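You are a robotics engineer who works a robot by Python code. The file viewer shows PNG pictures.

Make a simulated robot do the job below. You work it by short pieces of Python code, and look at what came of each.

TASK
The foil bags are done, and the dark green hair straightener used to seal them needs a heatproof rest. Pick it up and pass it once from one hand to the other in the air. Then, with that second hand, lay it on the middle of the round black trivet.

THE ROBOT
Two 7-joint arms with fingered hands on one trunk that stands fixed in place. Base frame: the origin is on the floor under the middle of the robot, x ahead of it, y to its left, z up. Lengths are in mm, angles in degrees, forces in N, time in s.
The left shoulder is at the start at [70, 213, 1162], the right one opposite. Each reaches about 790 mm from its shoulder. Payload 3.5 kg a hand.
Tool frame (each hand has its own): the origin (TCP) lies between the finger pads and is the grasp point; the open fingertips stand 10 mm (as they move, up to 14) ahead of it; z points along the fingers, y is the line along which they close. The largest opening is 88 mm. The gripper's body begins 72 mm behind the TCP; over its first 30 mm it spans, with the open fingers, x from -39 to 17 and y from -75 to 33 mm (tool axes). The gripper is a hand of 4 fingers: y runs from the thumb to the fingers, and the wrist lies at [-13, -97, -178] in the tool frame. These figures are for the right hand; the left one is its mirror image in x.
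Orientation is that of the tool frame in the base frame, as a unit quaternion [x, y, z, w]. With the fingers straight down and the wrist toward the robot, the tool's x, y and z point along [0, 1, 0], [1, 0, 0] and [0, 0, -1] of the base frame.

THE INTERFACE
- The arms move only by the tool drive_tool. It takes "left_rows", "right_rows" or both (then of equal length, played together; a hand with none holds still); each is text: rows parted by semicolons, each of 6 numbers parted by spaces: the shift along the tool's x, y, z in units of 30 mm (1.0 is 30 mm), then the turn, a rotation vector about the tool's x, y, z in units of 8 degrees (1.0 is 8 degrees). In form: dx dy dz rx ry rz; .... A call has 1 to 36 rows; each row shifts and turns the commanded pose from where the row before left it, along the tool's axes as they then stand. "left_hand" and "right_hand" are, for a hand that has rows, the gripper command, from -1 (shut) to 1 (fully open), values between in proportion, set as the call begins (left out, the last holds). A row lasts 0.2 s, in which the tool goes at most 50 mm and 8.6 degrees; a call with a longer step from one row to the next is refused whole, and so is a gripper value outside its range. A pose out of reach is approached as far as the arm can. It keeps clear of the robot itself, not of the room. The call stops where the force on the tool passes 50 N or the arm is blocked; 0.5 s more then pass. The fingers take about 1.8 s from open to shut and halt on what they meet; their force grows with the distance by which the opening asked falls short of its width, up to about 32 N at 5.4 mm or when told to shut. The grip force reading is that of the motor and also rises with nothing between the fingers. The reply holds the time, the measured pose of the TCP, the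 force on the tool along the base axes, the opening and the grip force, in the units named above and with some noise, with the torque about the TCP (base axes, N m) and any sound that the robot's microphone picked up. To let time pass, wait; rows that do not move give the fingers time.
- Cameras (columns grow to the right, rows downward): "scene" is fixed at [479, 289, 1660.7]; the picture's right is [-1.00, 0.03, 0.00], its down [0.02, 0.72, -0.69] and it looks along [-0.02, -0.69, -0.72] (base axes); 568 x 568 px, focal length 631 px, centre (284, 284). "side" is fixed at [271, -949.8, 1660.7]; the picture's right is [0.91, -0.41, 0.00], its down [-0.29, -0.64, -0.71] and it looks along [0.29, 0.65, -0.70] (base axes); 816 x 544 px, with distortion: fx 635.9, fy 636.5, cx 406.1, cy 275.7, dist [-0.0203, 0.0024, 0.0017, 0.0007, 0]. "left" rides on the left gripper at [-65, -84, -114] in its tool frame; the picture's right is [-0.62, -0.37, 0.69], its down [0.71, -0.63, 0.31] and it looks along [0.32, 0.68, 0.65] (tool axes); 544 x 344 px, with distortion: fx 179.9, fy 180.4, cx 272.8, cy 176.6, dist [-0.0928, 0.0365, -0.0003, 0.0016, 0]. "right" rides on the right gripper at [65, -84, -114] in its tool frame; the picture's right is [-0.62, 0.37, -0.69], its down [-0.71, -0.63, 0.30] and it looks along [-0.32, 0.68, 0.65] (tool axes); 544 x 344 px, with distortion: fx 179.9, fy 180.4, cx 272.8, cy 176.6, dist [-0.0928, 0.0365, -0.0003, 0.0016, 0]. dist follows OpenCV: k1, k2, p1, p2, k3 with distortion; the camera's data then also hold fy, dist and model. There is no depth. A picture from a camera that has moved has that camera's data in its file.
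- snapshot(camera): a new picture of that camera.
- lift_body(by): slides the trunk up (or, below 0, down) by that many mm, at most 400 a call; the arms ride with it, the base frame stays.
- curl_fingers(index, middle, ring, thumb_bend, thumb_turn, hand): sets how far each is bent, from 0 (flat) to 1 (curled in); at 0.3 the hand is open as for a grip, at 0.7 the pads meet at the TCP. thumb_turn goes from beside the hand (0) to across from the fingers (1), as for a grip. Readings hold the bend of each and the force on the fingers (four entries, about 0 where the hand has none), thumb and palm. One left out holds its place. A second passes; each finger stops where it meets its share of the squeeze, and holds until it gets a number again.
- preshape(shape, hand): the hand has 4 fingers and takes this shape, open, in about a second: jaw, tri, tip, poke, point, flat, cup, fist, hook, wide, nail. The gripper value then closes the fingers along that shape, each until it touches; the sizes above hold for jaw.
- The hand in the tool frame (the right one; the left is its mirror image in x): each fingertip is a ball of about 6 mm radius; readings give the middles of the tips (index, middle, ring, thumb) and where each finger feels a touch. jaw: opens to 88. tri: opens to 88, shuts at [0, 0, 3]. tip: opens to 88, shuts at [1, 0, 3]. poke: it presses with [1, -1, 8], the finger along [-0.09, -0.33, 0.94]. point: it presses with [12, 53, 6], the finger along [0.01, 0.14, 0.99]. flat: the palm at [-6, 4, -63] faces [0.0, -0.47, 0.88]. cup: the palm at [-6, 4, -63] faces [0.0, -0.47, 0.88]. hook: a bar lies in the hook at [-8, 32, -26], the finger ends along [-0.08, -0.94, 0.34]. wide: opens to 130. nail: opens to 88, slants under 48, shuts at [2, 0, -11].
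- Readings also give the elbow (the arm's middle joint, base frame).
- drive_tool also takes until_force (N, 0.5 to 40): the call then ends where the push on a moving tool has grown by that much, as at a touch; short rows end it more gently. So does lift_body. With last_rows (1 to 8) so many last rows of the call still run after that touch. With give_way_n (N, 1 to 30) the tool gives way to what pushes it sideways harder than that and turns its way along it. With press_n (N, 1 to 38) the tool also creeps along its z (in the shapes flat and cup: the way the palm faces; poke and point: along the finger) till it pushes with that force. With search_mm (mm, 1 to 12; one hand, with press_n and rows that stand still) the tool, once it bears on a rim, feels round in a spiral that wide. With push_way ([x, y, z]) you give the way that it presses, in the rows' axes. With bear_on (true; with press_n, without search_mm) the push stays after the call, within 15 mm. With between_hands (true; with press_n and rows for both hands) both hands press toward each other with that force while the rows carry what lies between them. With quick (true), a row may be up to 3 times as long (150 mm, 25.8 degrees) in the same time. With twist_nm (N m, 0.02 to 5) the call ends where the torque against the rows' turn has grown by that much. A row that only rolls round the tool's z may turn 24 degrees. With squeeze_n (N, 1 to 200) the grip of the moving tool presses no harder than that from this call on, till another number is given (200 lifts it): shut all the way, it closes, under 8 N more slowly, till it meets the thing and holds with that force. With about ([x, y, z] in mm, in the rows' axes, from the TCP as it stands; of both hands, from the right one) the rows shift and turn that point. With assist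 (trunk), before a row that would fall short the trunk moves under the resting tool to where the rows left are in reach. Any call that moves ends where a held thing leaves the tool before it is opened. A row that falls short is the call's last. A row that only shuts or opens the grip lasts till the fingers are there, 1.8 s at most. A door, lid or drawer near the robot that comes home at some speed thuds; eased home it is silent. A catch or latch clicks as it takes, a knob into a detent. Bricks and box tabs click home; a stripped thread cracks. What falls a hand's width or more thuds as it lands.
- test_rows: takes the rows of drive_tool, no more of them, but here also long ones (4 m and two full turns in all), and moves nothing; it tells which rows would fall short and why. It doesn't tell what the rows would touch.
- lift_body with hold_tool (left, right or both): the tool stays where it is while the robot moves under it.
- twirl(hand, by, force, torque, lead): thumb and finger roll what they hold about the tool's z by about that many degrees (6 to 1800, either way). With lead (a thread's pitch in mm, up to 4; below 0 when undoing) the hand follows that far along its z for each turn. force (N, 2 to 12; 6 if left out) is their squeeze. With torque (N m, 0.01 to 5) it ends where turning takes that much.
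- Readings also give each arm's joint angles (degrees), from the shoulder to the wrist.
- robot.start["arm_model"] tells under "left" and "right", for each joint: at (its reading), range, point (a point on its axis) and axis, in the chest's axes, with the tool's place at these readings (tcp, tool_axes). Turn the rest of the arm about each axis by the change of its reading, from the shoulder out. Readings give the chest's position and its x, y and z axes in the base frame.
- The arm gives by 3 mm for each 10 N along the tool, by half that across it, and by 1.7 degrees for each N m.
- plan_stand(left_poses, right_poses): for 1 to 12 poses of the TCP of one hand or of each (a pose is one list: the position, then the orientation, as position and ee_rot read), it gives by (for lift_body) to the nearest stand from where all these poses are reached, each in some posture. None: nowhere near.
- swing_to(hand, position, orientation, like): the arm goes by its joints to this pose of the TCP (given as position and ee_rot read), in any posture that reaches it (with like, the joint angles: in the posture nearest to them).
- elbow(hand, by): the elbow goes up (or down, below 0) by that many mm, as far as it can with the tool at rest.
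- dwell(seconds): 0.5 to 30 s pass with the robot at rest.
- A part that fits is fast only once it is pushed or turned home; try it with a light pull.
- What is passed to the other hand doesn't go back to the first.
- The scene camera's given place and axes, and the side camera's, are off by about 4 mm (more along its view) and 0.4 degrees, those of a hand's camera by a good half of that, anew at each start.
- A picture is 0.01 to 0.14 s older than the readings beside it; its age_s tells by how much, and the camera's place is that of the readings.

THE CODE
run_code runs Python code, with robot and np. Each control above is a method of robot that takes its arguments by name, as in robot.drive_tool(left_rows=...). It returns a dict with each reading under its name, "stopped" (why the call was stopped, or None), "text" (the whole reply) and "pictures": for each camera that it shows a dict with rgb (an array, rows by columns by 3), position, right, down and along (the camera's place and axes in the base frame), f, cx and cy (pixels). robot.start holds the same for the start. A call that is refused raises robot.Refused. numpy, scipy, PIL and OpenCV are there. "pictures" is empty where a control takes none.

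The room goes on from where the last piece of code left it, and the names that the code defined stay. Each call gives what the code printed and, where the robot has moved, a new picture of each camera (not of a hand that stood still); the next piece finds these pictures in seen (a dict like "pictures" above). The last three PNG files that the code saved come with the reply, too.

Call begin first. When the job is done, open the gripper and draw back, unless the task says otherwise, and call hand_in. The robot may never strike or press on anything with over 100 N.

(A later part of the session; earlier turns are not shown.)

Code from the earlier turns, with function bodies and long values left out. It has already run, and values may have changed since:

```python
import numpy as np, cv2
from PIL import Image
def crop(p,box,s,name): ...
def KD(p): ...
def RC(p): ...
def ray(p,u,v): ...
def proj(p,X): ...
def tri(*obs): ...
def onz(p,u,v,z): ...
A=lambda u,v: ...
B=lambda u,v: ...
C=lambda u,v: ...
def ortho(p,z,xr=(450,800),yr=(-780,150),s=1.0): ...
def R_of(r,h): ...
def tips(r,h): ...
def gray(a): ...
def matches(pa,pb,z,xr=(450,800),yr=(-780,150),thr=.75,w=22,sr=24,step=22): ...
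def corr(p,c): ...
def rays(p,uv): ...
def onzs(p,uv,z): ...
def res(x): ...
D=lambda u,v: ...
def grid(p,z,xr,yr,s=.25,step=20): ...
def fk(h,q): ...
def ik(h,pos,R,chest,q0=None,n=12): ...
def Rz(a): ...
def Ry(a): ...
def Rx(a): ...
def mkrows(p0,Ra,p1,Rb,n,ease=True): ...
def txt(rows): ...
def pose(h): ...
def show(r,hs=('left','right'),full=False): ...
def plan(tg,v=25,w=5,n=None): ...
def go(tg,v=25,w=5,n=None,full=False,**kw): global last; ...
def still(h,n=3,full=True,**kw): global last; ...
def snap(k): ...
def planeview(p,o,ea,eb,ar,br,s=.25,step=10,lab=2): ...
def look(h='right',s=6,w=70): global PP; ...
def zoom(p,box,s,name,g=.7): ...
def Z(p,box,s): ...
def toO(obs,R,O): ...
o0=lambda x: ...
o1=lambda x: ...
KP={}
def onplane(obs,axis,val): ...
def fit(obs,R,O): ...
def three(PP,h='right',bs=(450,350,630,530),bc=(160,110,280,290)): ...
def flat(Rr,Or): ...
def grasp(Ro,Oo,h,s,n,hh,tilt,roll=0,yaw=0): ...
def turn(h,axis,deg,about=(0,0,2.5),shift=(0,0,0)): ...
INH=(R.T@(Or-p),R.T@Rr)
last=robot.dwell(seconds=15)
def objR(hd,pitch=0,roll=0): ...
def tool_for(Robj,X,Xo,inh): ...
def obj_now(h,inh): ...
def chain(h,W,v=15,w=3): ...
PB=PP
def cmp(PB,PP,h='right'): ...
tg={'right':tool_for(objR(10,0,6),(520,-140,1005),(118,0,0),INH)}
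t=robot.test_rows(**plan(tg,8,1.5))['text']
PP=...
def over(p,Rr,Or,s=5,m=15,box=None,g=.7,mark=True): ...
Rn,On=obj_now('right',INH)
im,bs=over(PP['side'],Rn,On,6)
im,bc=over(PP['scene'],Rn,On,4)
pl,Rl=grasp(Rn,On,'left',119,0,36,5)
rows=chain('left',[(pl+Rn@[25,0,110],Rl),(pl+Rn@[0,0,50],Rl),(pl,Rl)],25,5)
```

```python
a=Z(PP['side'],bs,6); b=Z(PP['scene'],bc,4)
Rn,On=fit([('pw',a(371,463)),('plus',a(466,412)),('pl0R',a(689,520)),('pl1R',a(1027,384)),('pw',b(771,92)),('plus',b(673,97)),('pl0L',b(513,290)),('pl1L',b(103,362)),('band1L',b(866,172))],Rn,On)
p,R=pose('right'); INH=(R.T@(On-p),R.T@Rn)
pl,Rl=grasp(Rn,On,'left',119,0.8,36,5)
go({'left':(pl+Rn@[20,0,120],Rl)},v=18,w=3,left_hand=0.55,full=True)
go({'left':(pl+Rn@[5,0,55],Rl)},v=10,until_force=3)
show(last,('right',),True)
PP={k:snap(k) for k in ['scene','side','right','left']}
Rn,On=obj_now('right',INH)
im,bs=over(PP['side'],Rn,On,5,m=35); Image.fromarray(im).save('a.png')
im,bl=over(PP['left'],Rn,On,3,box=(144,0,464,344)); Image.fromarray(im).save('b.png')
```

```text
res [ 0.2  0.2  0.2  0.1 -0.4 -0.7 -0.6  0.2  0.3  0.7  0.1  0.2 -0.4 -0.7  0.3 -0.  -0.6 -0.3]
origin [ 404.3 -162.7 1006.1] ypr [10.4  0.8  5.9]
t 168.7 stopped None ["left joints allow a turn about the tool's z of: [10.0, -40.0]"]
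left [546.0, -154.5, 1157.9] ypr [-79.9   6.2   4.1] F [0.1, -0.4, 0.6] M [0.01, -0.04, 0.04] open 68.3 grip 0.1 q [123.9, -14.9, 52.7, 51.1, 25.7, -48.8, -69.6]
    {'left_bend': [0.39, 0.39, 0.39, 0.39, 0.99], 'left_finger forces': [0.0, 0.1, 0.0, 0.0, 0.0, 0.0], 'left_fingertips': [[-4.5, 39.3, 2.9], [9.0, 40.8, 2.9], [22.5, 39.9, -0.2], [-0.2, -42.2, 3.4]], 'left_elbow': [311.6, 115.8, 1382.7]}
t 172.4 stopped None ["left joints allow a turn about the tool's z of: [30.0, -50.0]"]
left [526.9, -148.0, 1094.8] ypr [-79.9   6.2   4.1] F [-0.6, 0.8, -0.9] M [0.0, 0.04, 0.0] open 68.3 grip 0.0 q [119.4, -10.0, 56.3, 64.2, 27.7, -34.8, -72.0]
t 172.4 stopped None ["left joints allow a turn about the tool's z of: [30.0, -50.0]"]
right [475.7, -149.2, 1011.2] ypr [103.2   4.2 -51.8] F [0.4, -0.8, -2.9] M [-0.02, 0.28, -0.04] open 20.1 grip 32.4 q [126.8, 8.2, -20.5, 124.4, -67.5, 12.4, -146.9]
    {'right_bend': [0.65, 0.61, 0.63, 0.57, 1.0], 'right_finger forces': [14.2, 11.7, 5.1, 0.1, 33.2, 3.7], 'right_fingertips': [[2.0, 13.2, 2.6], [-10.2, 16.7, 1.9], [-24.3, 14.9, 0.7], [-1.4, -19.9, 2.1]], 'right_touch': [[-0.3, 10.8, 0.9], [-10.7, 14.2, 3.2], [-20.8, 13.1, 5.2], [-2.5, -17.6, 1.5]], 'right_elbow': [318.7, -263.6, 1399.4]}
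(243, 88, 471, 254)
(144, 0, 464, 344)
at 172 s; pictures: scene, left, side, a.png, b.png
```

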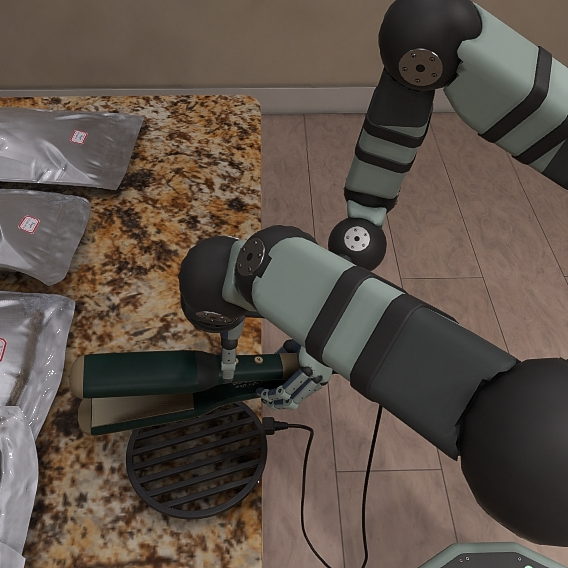

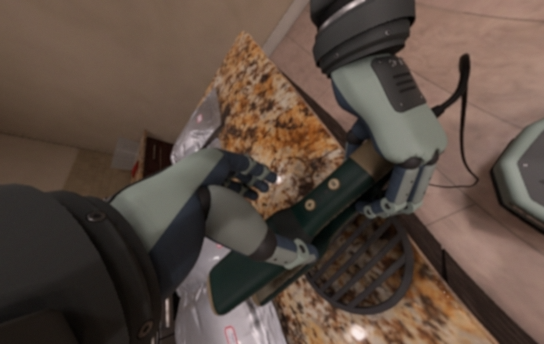

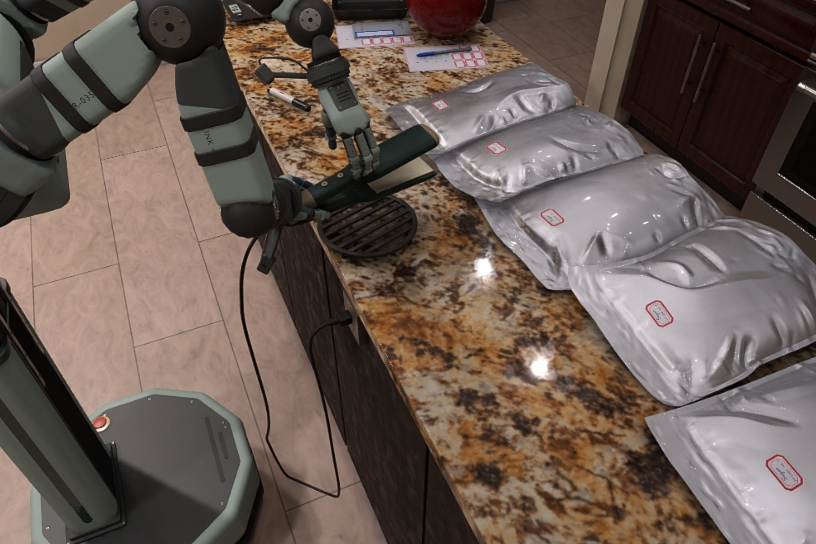

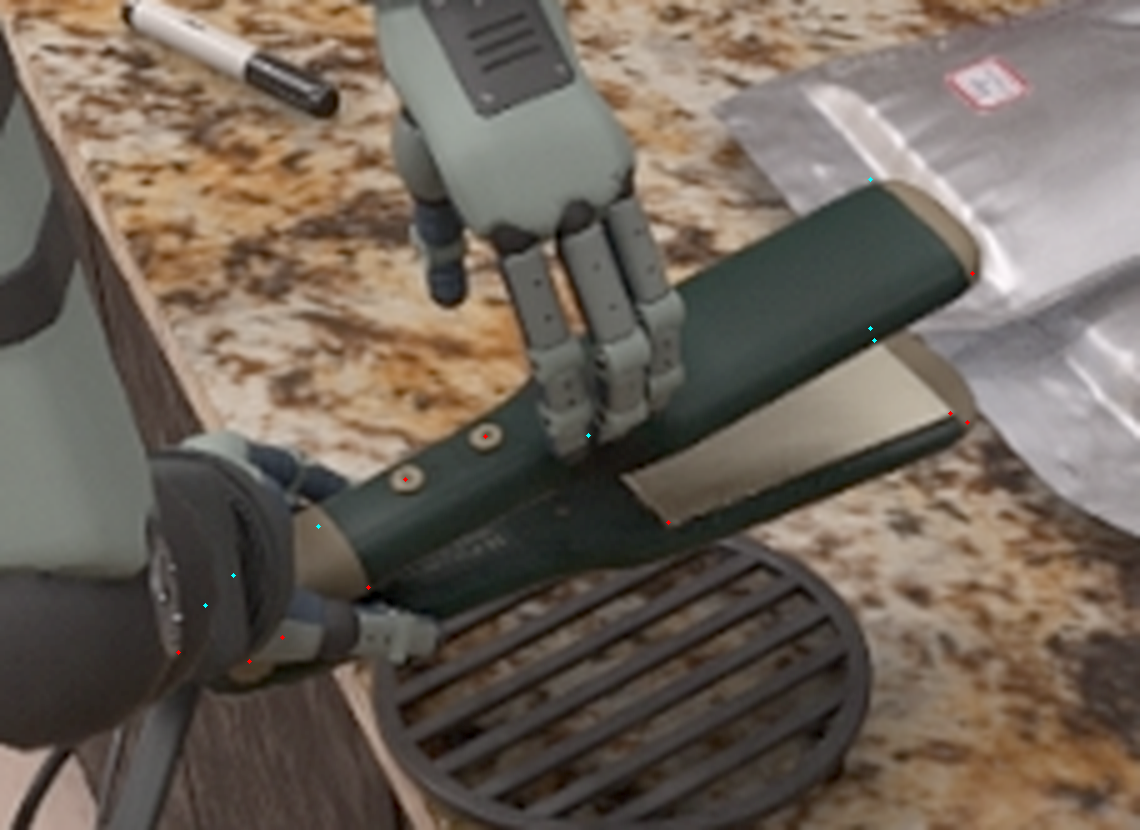

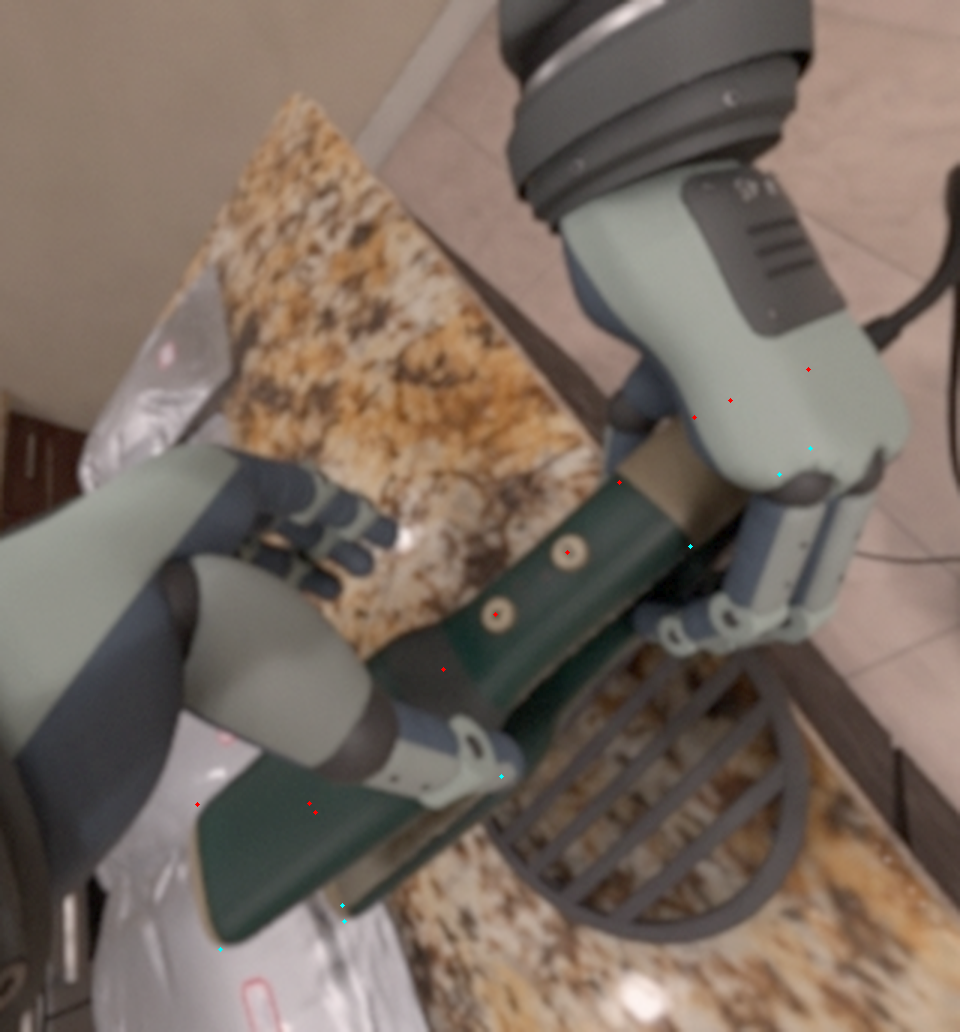

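```python
pl,Rl=grasp(Rn,On,'left',118.5,-0.5,35,8)
go({'left':(pl+Rn@[0,0,10],Rl)},v=6,w=1,until_force=2.5)
Rn,On=obj_now('right',INH); pl,Rl=grasp(Rn,On,'left',118.5,-0.5,35,8)
go({'left':(pl,Rl)},v=3,w=1,until_force=2.5)
Rn,On=obj_now('right',INH)
print('left tcp in obj',Rn.T@(pose('left')[0]-On),'tips',(tips(last,'left')-On)@Rn)
show(last,('right',),True)
PP={k:snap(k) for k in ['scene','side','right','left']}
im,bs=over(PP['side'],Rn,On,5,m=35); Image.fromarray(im).save('a.png')
im,bl=over(PP['left'],Rn,On,3,box=(144,0,464,344)); Image.fromarray(im).save('b.png')
```

```text
t 174.7 stopped None ["left joints allow a turn about the tool's z of: [40.0, -60.0]"]
left [522.8, -149.7, 1050.3] ypr [-79.4   5.6   7.1] F [-0.3, 0.6, -0.7] M [-0.01, -0.01, 0.02] open 68.3 grip 0.0 q [116.3, -9.5, 54.6, 70.1, 25.2, -24.9, -72.1]
t 175.9 stopped None ["left joints allow a turn about the tool's z of: [40.0, -60.0]"]
left [521.4, -147.3, 1040.0] ypr [-79.9   5.6   7.4] F [1.1, -0.6, -0.1] M [0.02, -0.01, -0.02] open 68.3 grip 0.1 q [115.6, -9.3, 54.0, 71.1, 24.4, -23.3, -72.7]
left tcp in obj [118.4  -0.1  34.9] tips [[114.3 -39.4  31.6]
 [127.7 -40.9  33.6]
 [140.6 -40.   38.6]
 [118.7  42.1  31.2]]
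t 175.9 stopped None ["left joints allow a turn about the tool's z of: [40.0, -60.0]"]
right [475.7, -149.1, 1011.2] ypr [103.2   4.2 -51.8] F [-0.4, 0.6, -3.9] M [-0.04, 0.27, -0.01] open 20.1 grip 31.6 q [126.8, 8.2, -20.5, 124.4, -67.5, 12.4, -146.9]
    {'right_bend': [0.65, 0.61, 0.63, 0.57, 1.0], 'right_finger forces': [14.1, 11.5, 5.2, 0.1, 33.2, 3.7], 'right_fingertips': [[2.0, 13.2, 2.6], [-10.2, 16.7, 1.9], [-24.3, 14.9, 0.7], [-1.4, -19.9, 2.1]], 'right_touch': [[-0.2, 10.3, 1.2], [-10.1, 14.5, 3.1], [-21.4, 12.3, 5.2], [-2.6, -18.6, 1.9]], 'right_elbow': [318.7, -263.6, 1399.4]}
(243, 88, 471, 254)
(144, 0, 464, 344)
at 176 s; pictures: scene, left, side, a.png, b.png
```

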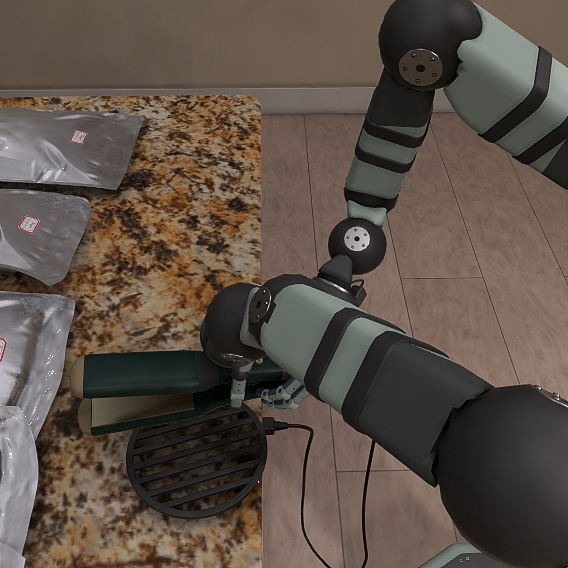

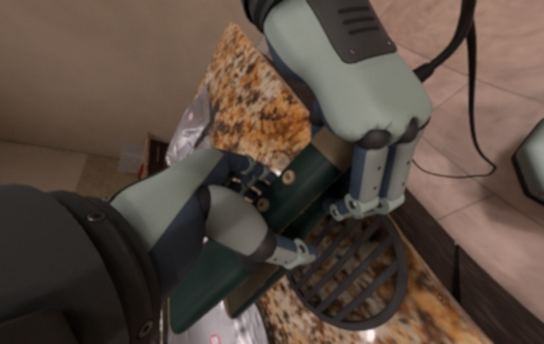

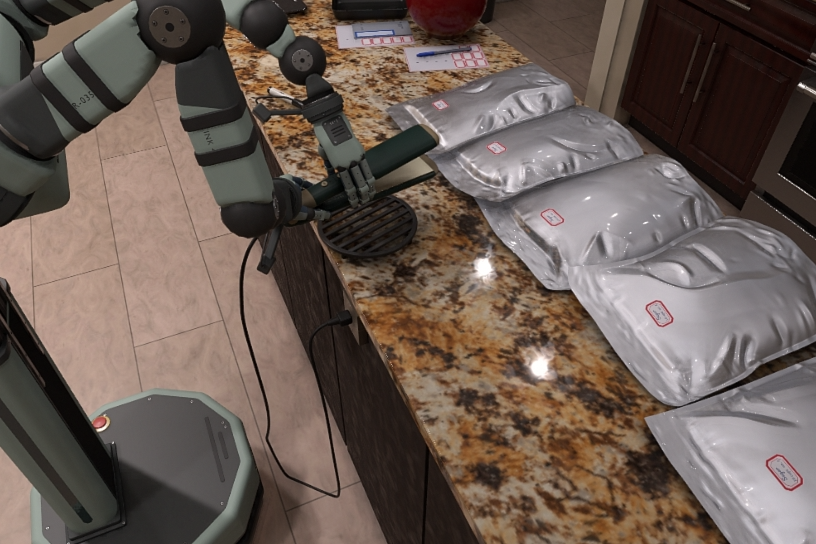

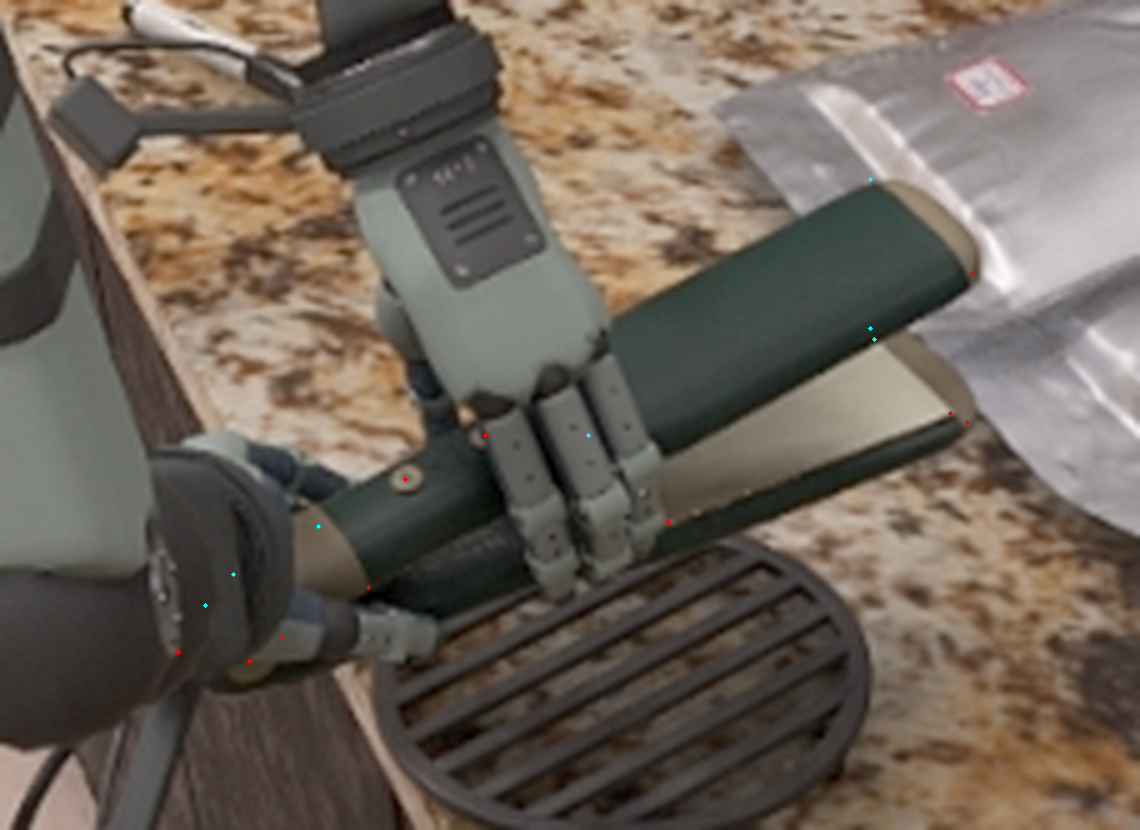

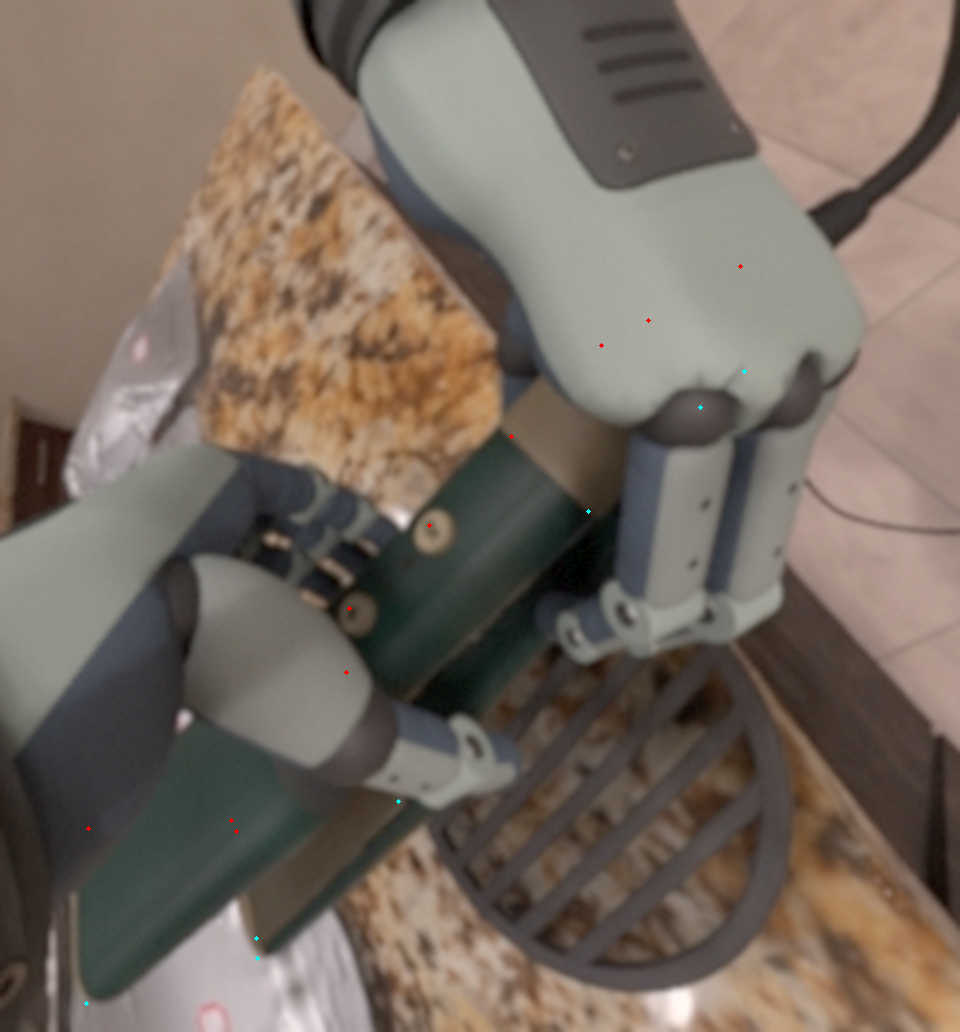

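```python
still('left',8,left_hand=-1,squeeze_n=8); show(last,('right',),True)
ok=all(t is not None for t in last.get('left_touch',[None])[:1]) 
print(ok)
PP={k:snap(k) for k in ['side','left']}
im,bs=over(PP['side'],Rn,On,5,m=35); Image.fromarray(im).save('a.png')
im,bl=over(PP['left'],Rn,On,3,box=(144,0,464,344)); Image.fromarray(im).save('b.png')
```

```text
t 179.5 stopped None ["left joints allow a turn about the tool's z of: [40.0, -60.0]"]
left [523.4, -146.5, 1039.1] ypr [-80.1   6.1   7.3] F [-0.7, 2.1, 0.1] M [-0.01, 0.01, -0.03] open 16.2 grip 8.0 q [115.6, -9.6, 53.8, 70.6, 24.6, -23.9, -72.8]
    {'left_bend': [0.66, 0.7, 0.63, 0.6, 1.0], 'left_finger forces': [4.3, 2.4, 1.0, 0.0, 9.0, 0.0], 'left_fingertips': [[-4.6, 12.0, 3.3], [9.5, 7.0, 2.6], [22.8, 14.9, 0.1], [0.6, -17.9, 1.7]], 'left_touch': [[-6.0, 16.8, -11.5], [10.5, 16.1, -10.1], [25.6, 22.1, -12.5], [0.2, -20.4, -11.3]], 'left_elbow': [339.2, 142.8, 1351.9]}
t 179.5 stopped None ["left joints allow a turn about the tool's z of: [40.0, -60.0]"]
right [476.3, -149.8, 1010.8] ypr [103.2   4.1 -51.8] F [1.5, -1.2, -2.7] M [0.0, 0.25, -0.04] open 19.8 grip 32.2 q [126.8, 8.3, -20.5, 124.4, -67.5, 12.4, -147.0]
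    {'right_bend': [0.65, 0.61, 0.63, 0.6, 1.0], 'right_finger forces': [13.8, 11.6, 5.2, 0.0, 34.0, 3.5], 'right_fingertips': [[2.1, 11.4, 2.0], [-10.2, 16.7, 1.9], [-24.3, 14.9, 0.7], [-1.9, -21.4, 2.5]], 'right_touch': [[0.3, 11.5, -0.1], [-10.0, 14.1, 3.0], [-20.6, 13.2, 5.1], [-1.7, -18.4, 2.6]], 'right_elbow': [318.5, -269.1, 1396.4]}
True
(243, 88, 471, 254)
(144, 0, 464, 344)
at 180 s; pictures: scene, left, side, a.png, b.png
```

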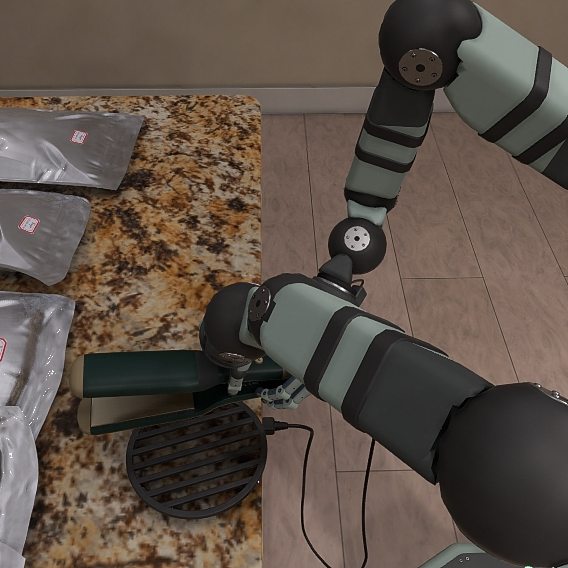

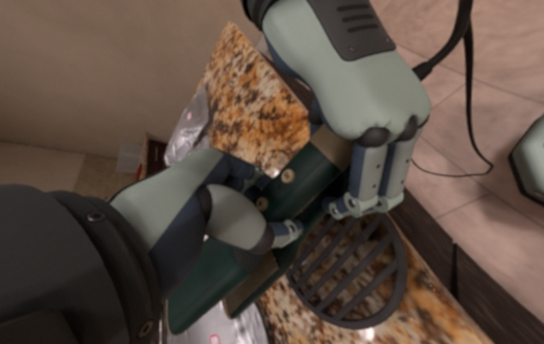

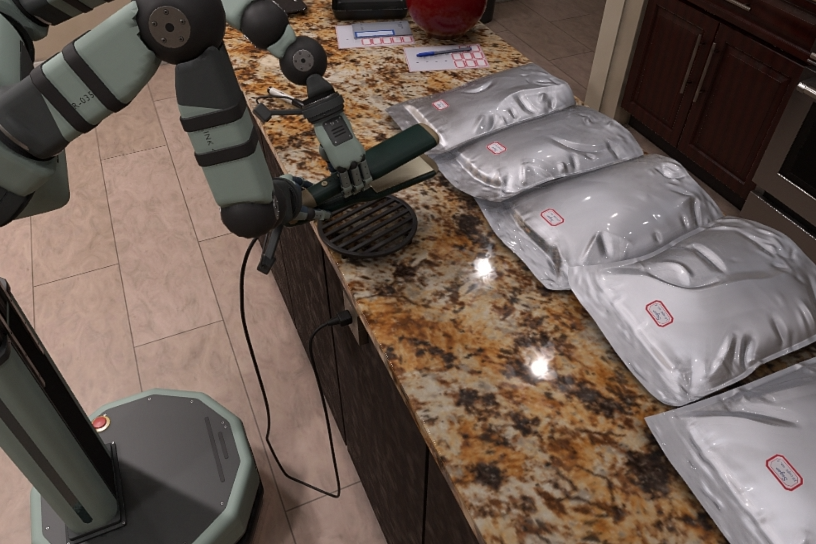

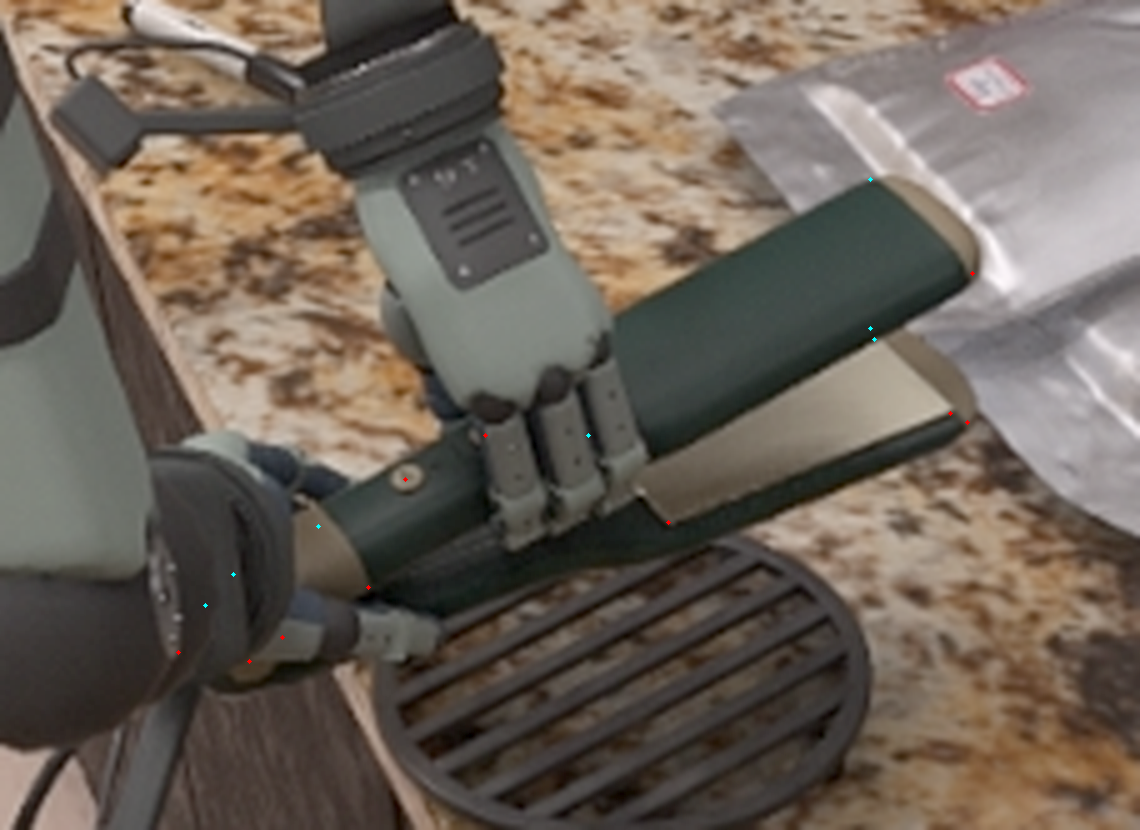

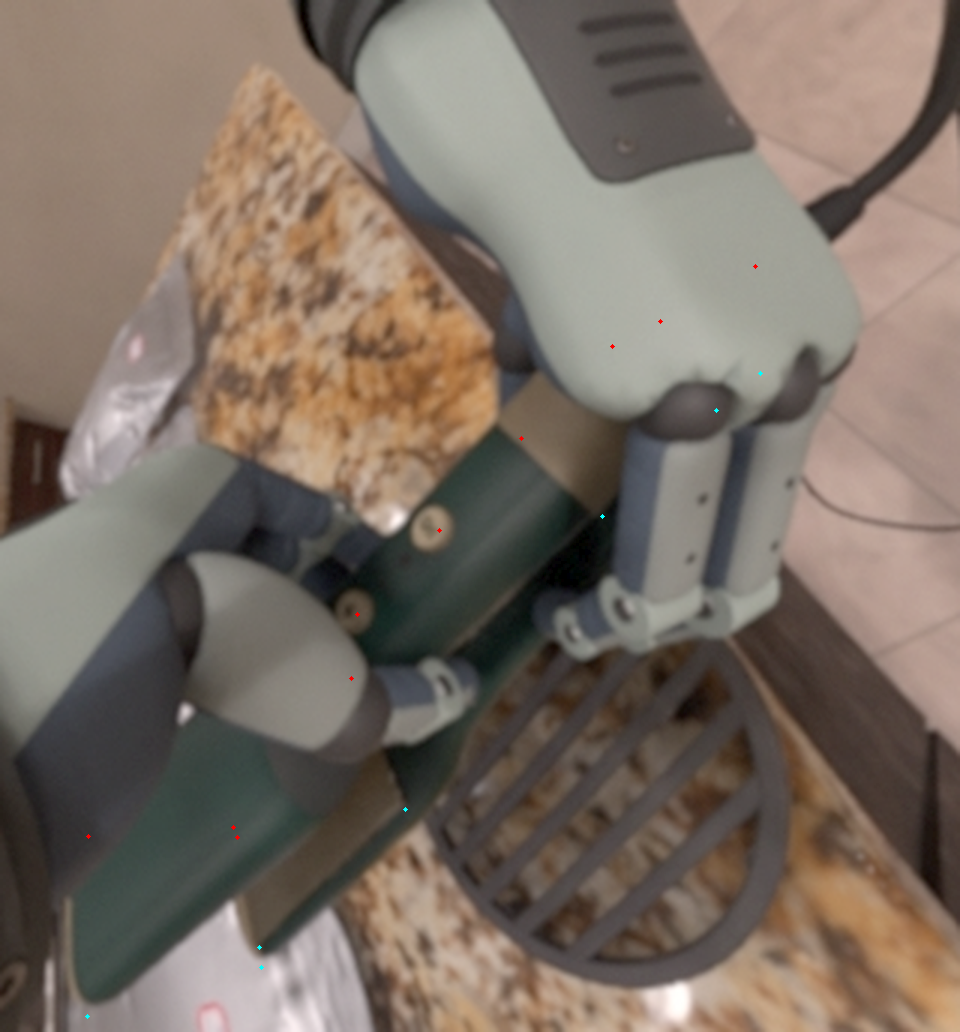

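```python
still('left',4,left_hand=-1,squeeze_n=200); show(last,('right',),True)
if last['left_grip_force']>28 and last['left_opening']>10:
    for g in (-0.45,-0.3,-0.1):
        still('right',2,right_hand=g); show(last,('left',),True)
    still('right',3,right_hand=0.5); show(last,('left',),True)
PP={k:snap(k) for k in ['side','left','right','scene']}
im,bs=over(PP['side'],Rn,On,5,m=35); Image.fromarray(im).save('a.png')
im,bl=over(PP['left'],Rn,On,3,box=(144,0,464,344)); Image.fromarray(im).save('b.png')
```

```text
t 180.4 stopped None ["left joints allow a turn about the tool's z of: [40.0, -60.0]"]
left [522.4, -145.4, 1039.5] ypr [-79.9   6.    7.4] F [1.2, 1.0, -0.6] M [0.01, -0.04, -0.04] open 15.5 grip 31.5 q [115.5, -9.6, 53.7, 70.6, 24.5, -23.7, -72.9]
    {'left_bend': [0.7, 0.71, 0.64, 0.6, 1.0], 'left_finger forces': [20.1, 10.4, 6.6, 0.0, 39.1, 0.0], 'left_fingertips': [[-7.2, 9.2, 0.5], [7.5, 5.1, 2.2], [23.1, 13.9, -0.8], [-2.1, -14.4, 1.9]], 'left_touch': [[-9.0, 16.5, -12.7], [5.7, 17.1, -11.9], [26.2, 22.3, -15.0], [-1.9, -18.1, -12.3]], 'left_elbow': [338.2, 142.2, 1349.1]}
t 180.4 stopped None ["left joints allow a turn about the tool's z of: [40.0, -60.0]"]
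right [475.2, -149.7, 1011.8] ypr [103.1   3.9 -51.5] F [-0.3, -1.0, -0.4] M [0.03, 0.12, -0.11] open 19.8 grip 32.0 q [126.9, 8.5, -20.6, 124.5, -67.7, 12.1, -146.9]
    {'right_bend': [0.65, 0.61, 0.63, 0.6, 1.0], 'right_finger forces': [13.1, 11.4, 6.2, 0.0, 34.3, 3.6], 'right_fingertips': [[1.0, 11.5, 2.1], [-10.2, 16.7, 1.9], [-24.3, 14.9, 0.7], [-1.9, -21.4, 2.5]], 'right_touch': [[0.1, 9.7, 1.0], [-10.4, 13.7, 2.1], [-21.2, 11.9, 3.8], [-2.2, -18.2, 1.9]], 'right_elbow': [318.5, -269.1, 1396.4]}
t 181.9 stopped None ["right joints allow a turn about the tool's z of: [140.0, -40.0]"]
right [475.2, -149.8, 1012.2] ypr [103.    3.6 -51.5] F [-0.2, -1.5, 0.7] M [0.0, 0.05, -0.06] open 25.0 grip 16.2 q [126.9, 8.6, -20.6, 124.6, -67.8, 12.1, -146.9]
    {'right_bend': [0.65, 0.59, 0.62, 0.56, 1.0], 'right_finger forces': [4.5, 3.3, 1.9, 0.1, 14.3, 4.4], 'right_fingertips': [[4.3, 13.5, 3.3], [-9.8, 18.7, 2.3], [-22.3, 15.0, -0.2], [0.0, -20.5, 1.5]], 'right_touch': [[2.0, 9.9, 1.1], [-9.5, 13.9, 3.3], [-20.6, 12.5, 2.5], [-0.2, -17.3, 2.0]], 'right_elbow': [315.4, -265.7, 1397.9]}
t 181.9 stopped None ["right joints allow a turn about the tool's z of: [140.0, -40.0]"]
left [522.1, -145.5, 1039.0] ypr [-80.    6.2   7.3] F [0.1, 1.2, -0.4] M [0.09, 0.01, -0.05] open 15.6 grip 31.9 q [115.4, -9.7, 53.6, 70.5, 24.5, -23.9, -72.9]
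    {'left_bend': [0.7, 0.71, 0.64, 0.6, 1.0], 'left_finger forces': [20.3, 11.0, 7.3, 0.0, 39.1, 0.0], 'left_fingertips': [[-7.2, 9.2, 0.5], [7.5, 5.1, 2.2], [23.1, 13.9, -0.8], [-2.1, -14.4, 1.9]], 'left_touch': [[-9.3, 16.8, -12.5], [4.5, 17.2, -11.8], [26.3, 23.7, -15.1], [-1.2, -18.2, -11.3]], 'left_elbow': [335.6, 140.2, 1349.3]}
t 183.4 stopped None ["right joints allow a turn about the tool's z of: [140.0, -40.0]"]
right [475.0, -149.5, 1012.2] ypr [103.    3.6 -51.5] F [-1.7, -0.6, 1.6] M [0.02, 0.06, 0.0] open 29.7 grip 0.0 q [126.9, 8.6, -20.6, 124.6, -67.8, 12.1, -146.9]
    {'right_bend': [0.62, 0.57, 0.6, 0.55, 1.0], 'right_finger forces': [0.1, 0.0, 0.1, 0.1, 2.6, 2.1], 'right_fingertips': [[5.0, 15.2, 3.5], [-10.7, 21.0, 2.9], [-22.6, 17.1, -0.1], [0.1, -25.2, 2.7]], 'right_touch': [None, None, None, [9.3, -15.8, -60.2]], 'right_elbow': [315.4, -265.7, 1397.9]}
t 183.4 stopped None ["right joints allow a turn about the tool's z of: [140.0, -40.0]"]
left [522.2, -145.8, 1039.2] ypr [-80.1   6.    7.4] F [0.0, 1.1, 0.2] M [0.04, -0.04, -0.07] open 15.5 grip 32.6 q [115.4, -9.7, 53.7, 70.5, 24.5, -23.9, -72.9]
    {'left_bend': [0.7, 0.71, 0.64, 0.6, 1.0], 'left_finger forces': [20.4, 10.8, 5.4, 0.0, 38.5, 0.0], 'left_fingertips': [[-7.2, 9.2, 0.5], [7.5, 5.1, 2.2], [21.8, 14.5, -1.0], [-2.1, -14.4, 1.9]], 'left_touch': [[-8.9, 18.2, -13.2], [5.8, 17.0, -12.0], [24.6, 23.2, -14.2], [-1.5, -17.9, -12.8]], 'left_elbow': [335.1, 140.6, 1351.2]}
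t 184.5 stopped None ["right joints allow a turn about the tool's z of: [140.0, -40.0]"]
right [474.9, -149.5, 1012.2] ypr [103.    3.6 -51.5] F [-1.7, -0.2, 1.5] M [-0.03, 0.03, 0.02] open 40.9 grip 0.1 q [126.9, 8.6, -20.6, 124.6, -67.8, 12.1, -146.9]
    {'right_bend': [0.52, 0.52, 0.52, 0.51, 1.0], 'right_finger forces': [0.1, 0.1, 0.1, 0.0, 1.4, 1.3], 'right_fingertips': [[5.0, 25.4, 3.5], [-10.2, 26.1, 2.8], [-23.2, 26.2, -0.1], [0.2, -28.9, 2.5]], 'right_touch': [None, None, None, [9.4, -17.1, -61.8]], 'right_elbow': [315.4, -265.7, 1397.9]}
t 184.5 stopped None ["right joints allow a turn about the tool's z of: [140.0, -40.0]"]
left [522.2, -145.8, 1039.2] ypr [-80.1   6.    7.4] F [0.1, 0.4, -0.2] M [0.01, -0.01, -0.03] open 15.5 grip 31.8 q [115.4, -9.7, 53.7, 70.5, 24.5, -23.8, -72.9]
    {'left_bend': [0.7, 0.71, 0.64, 0.6, 1.0], 'left_finger forces': [20.5, 10.7, 5.2, 0.0, 38.2, 0.1], 'left_fingertips': [[-7.2, 9.2, 0.5], [7.5, 5.1, 2.2], [21.8, 14.5, -1.0], [-2.1, -14.4, 1.9]], 'left_touch': [[-9.6, 17.7, -13.1], [6.1, 16.6, -12.7], [24.6, 22.9, -15.4], [-1.8, -17.8, -12.5]], 'left_elbow': [335.1, 140.6, 1351.2]}
t 186.2 stopped None ["right joints allow a turn about the tool's z of: [140.0, -40.0]"]
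right [475.5, -149.7, 1012.1] ypr [103.2   3.6 -51.5] F [1.6, -2.1, 0.0] M [0.05, 0.04, 0.13] open 67.4 grip 0.1 q [126.8, 8.6, -20.6, 124.4, -67.8, 12.0, -146.8]
    {'right_bend': [0.4, 0.41, 0.41, 0.38, 0.99], 'right_finger forces': [0.1, 0.0, 0.0, 0.0, 1.9, 0.0], 'right_fingertips': [[4.7, 39.1, 3.3], [-10.8, 38.4, 2.9], [-24.3, 39.5, 0.0], [0.4, -41.2, 3.3]], 'right_touch': [None, None, None, [10.3, -16.1, -60.7]], 'right_elbow': [319.5, -266.9, 1395.7]}
t 186.2 stopped None ["right joints allow a turn about the tool's z of: [140.0, -40.0]"]
left [520.6, -146.0, 1037.1] ypr [-80.3   6.2   7.3] F [-1.9, 1.6, -0.2] M [-0.05, 0.03, -0.2] open 14.8 grip 32.0 q [115.4, -9.6, 53.7, 70.7, 24.5, -23.9, -73.0]
    {'left_bend': [0.7, 0.71, 0.67, 0.6, 1.0], 'left_finger forces': [18.7, 11.9, 3.3, 0.0, 37.0, 0.0], 'left_fingertips': [[-3.7, 9.6, 2.6], [9.1, 4.0, 1.3], [21.9, 12.1, -1.6], [-0.2, -14.1, 1.5]], 'left_touch': [[-6.0, 17.8, -14.7], [10.1, 17.9, -13.4], [23.8, 21.7, -16.3], [-0.1, -18.8, -12.3]], 'left_elbow': [336.0, 141.7, 1351.2]}
(243, 88, 471, 254)
(144, 0, 464, 344)
at 187 s; pictures: scene, right, side, a.png, b.png
```

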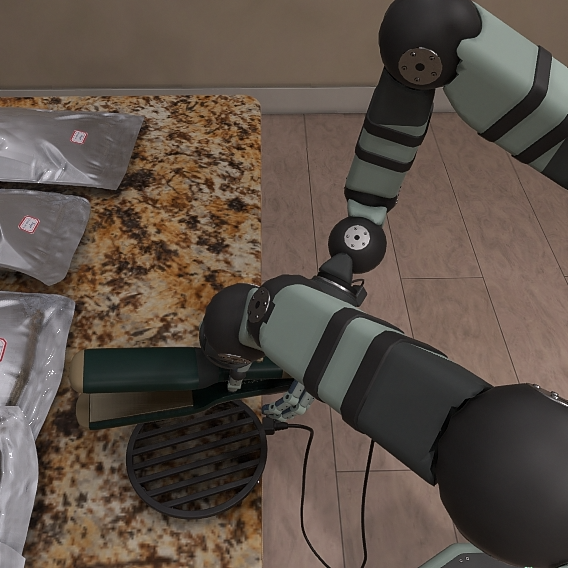

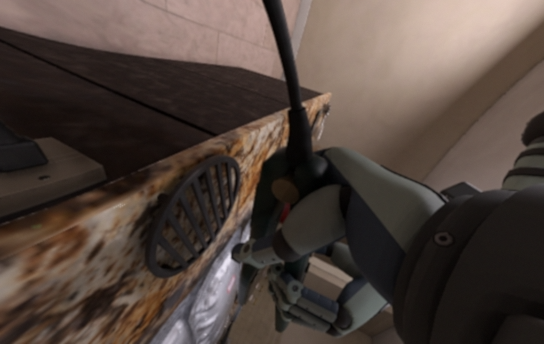

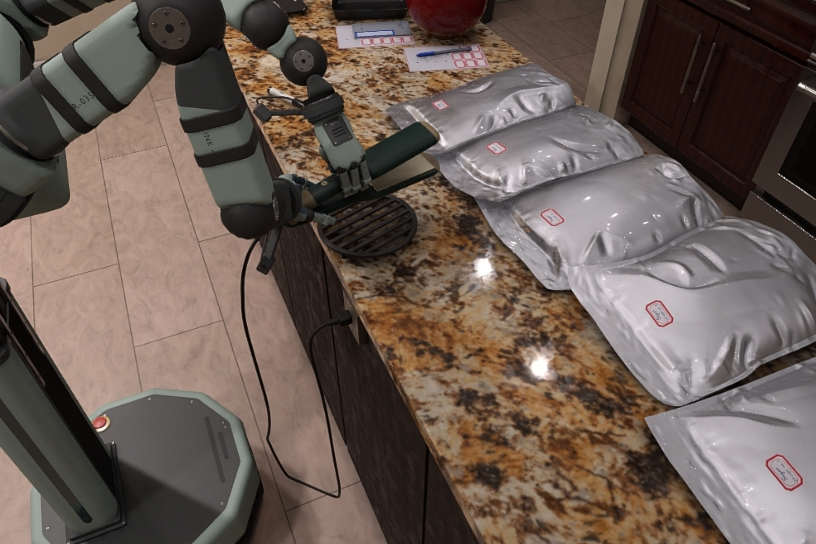

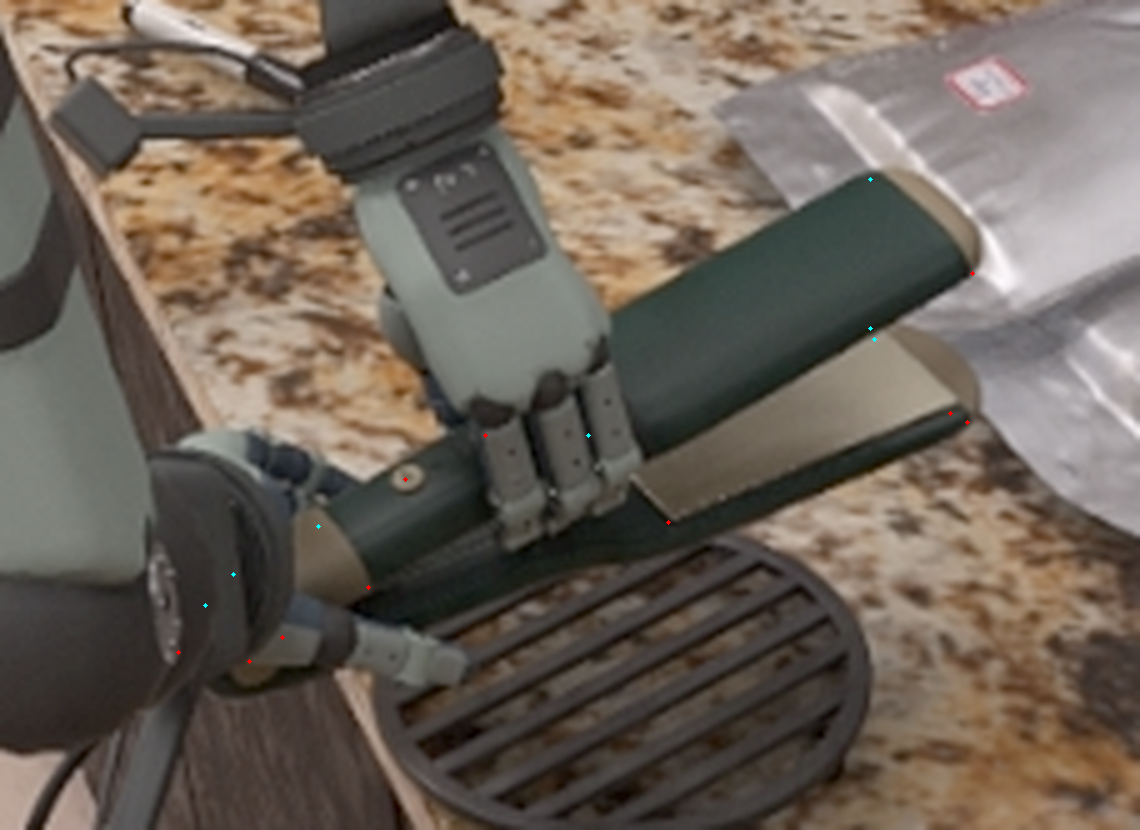

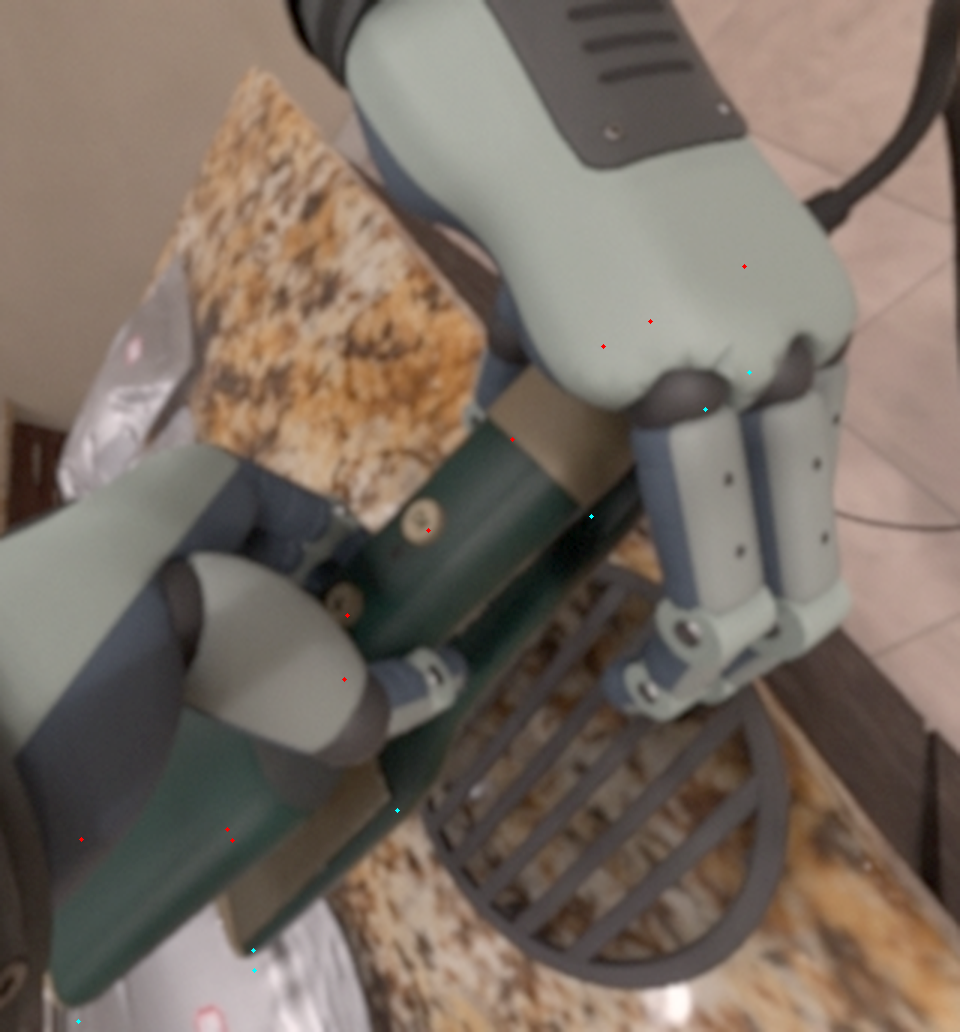

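```python
p,R=pose('right')
W=[(p+Rn@[-7,-5,12],R),(p+Rn@[-50,-8,75],R),(p+Rn@[-65,-70,120],R)]
print(robot.test_rows(right_rows=txt(chain('right',W)))['text'])
go({'right':W[0]},v=3,full=True); show(last,('left',),True)
go({'right':W[1]},v=8,until_force=4,full=True); show(last,('left',),True)
```

```text
every row is in reach
right fingertips at the last pose, as now bent (base frame): [[419.0, -202.0, 1116.0], [428.0, -200.0, 1128.0], [434.0, -196.0, 1140.0], [440.0, -277.0, 1125.0]]
t 188.9 stopped None ["right joints allow a turn about the tool's z of: [120.0, -40.0]"]
right [470.5, -155.2, 1022.8] ypr [103.3   4.  -51.4] F [0.3, 0.7, -0.8] M [0.02, 0.01, -0.01] open 65.8 grip 0.0 q [129.4, 8.6, -22.2, 126.3, -67.8, 10.5, -147.0]
    {'right_bend': [0.4, 0.41, 0.41, 0.39, 0.99], 'right_finger forces': [0.0, 0.0, 0.1, 0.1, 0.0, 0.1], 'right_fingertips': [[4.7, 39.1, 3.3], [-10.8, 38.4, 2.9], [-24.3, 39.5, 0.0], [0.4, -39.4, 3.3]], 'right_elbow': [308.8, -267.4, 1408.1]}
t 188.9 stopped None ["right joints allow a turn about the tool's z of: [120.0, -40.0]"]
left [520.9, -146.2, 1037.5] ypr [-80.1   5.9   7.2] F [-0.1, 0.0, 0.8] M [-0.03, 0.09, -0.02] open 15.1 grip 31.5 q [115.4, -9.7, 53.7, 70.6, 24.6, -23.9, -72.8]
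    {'left_bend': [0.7, 0.71, 0.67, 0.59, 1.0], 'left_finger forces': [21.1, 14.0, 5.2, 0.0, 36.9, 0.0], 'left_fingertips': [[-5.5, 9.3, 1.6], [6.2, 3.8, 1.4], [21.2, 10.8, -1.9], [-2.5, -14.1, 0.9]], 'left_touch': [[-6.7, 17.4, -14.7], [3.7, 17.7, -12.8], [23.9, 21.0, -14.4], [-2.2, -18.1, -12.8]], 'left_elbow': [338.3, 139.6, 1353.6]}
t 192.5 stopped None ["right joints allow a turn about the tool's z of: [40.0, -40.0]"]
right [430.2, -173.6, 1085.7] ypr [103.1   3.5 -51.4] F [-0.2, 0.9, -0.7] M [-0.01, 0.0, 0.0] open 65.8 grip 0.1 q [144.4, 8.9, -31.8, 138.0, -69.2, 0.6, -149.1]
    {'right_bend': [0.4, 0.41, 0.41, 0.39, 0.99], 'right_finger forces': [0.0, 0.0, 0.1, 0.0, 0.1, 0.0], 'right_fingertips': [[4.7, 39.1, 3.3], [-10.8, 38.4, 2.9], [-24.3, 39.5, 0.0], [0.4, -39.4, 3.3]], 'right_elbow': [257.1, -272.6, 1462.0]}
t 192.5 stopped None ["right joints allow a turn about the tool's z of: [40.0, -40.0]"]
left [520.8, -146.3, 1037.5] ypr [-80.1   6.1   7.2] F [-0.3, 0.3, 0.3] M [-0.03, 0.1, -0.01] open 13.2 grip 31.7 q [115.4, -9.7, 53.7, 70.5, 24.6, -24.0, -72.8]
    {'left_bend': [0.7, 0.71, 0.68, 0.6, 1.0], 'left_finger forces': [21.9, 10.8, 7.5, 0.0, 36.9, 0.0], 'left_fingertips': [[-6.9, 8.5, 1.0], [11.0, 3.0, 1.0], [23.1, 9.7, -0.9], [-0.7, -12.5, 0.0]], 'left_touch': [[-9.2, 18.3, -17.0], [14.3, 18.1, -14.9], [23.3, 22.3, -16.0], [-0.2, -17.0, -13.3]], 'left_elbow': [338.3, 139.6, 1353.6]}
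at 193 s; pictures: scene, right, side
```

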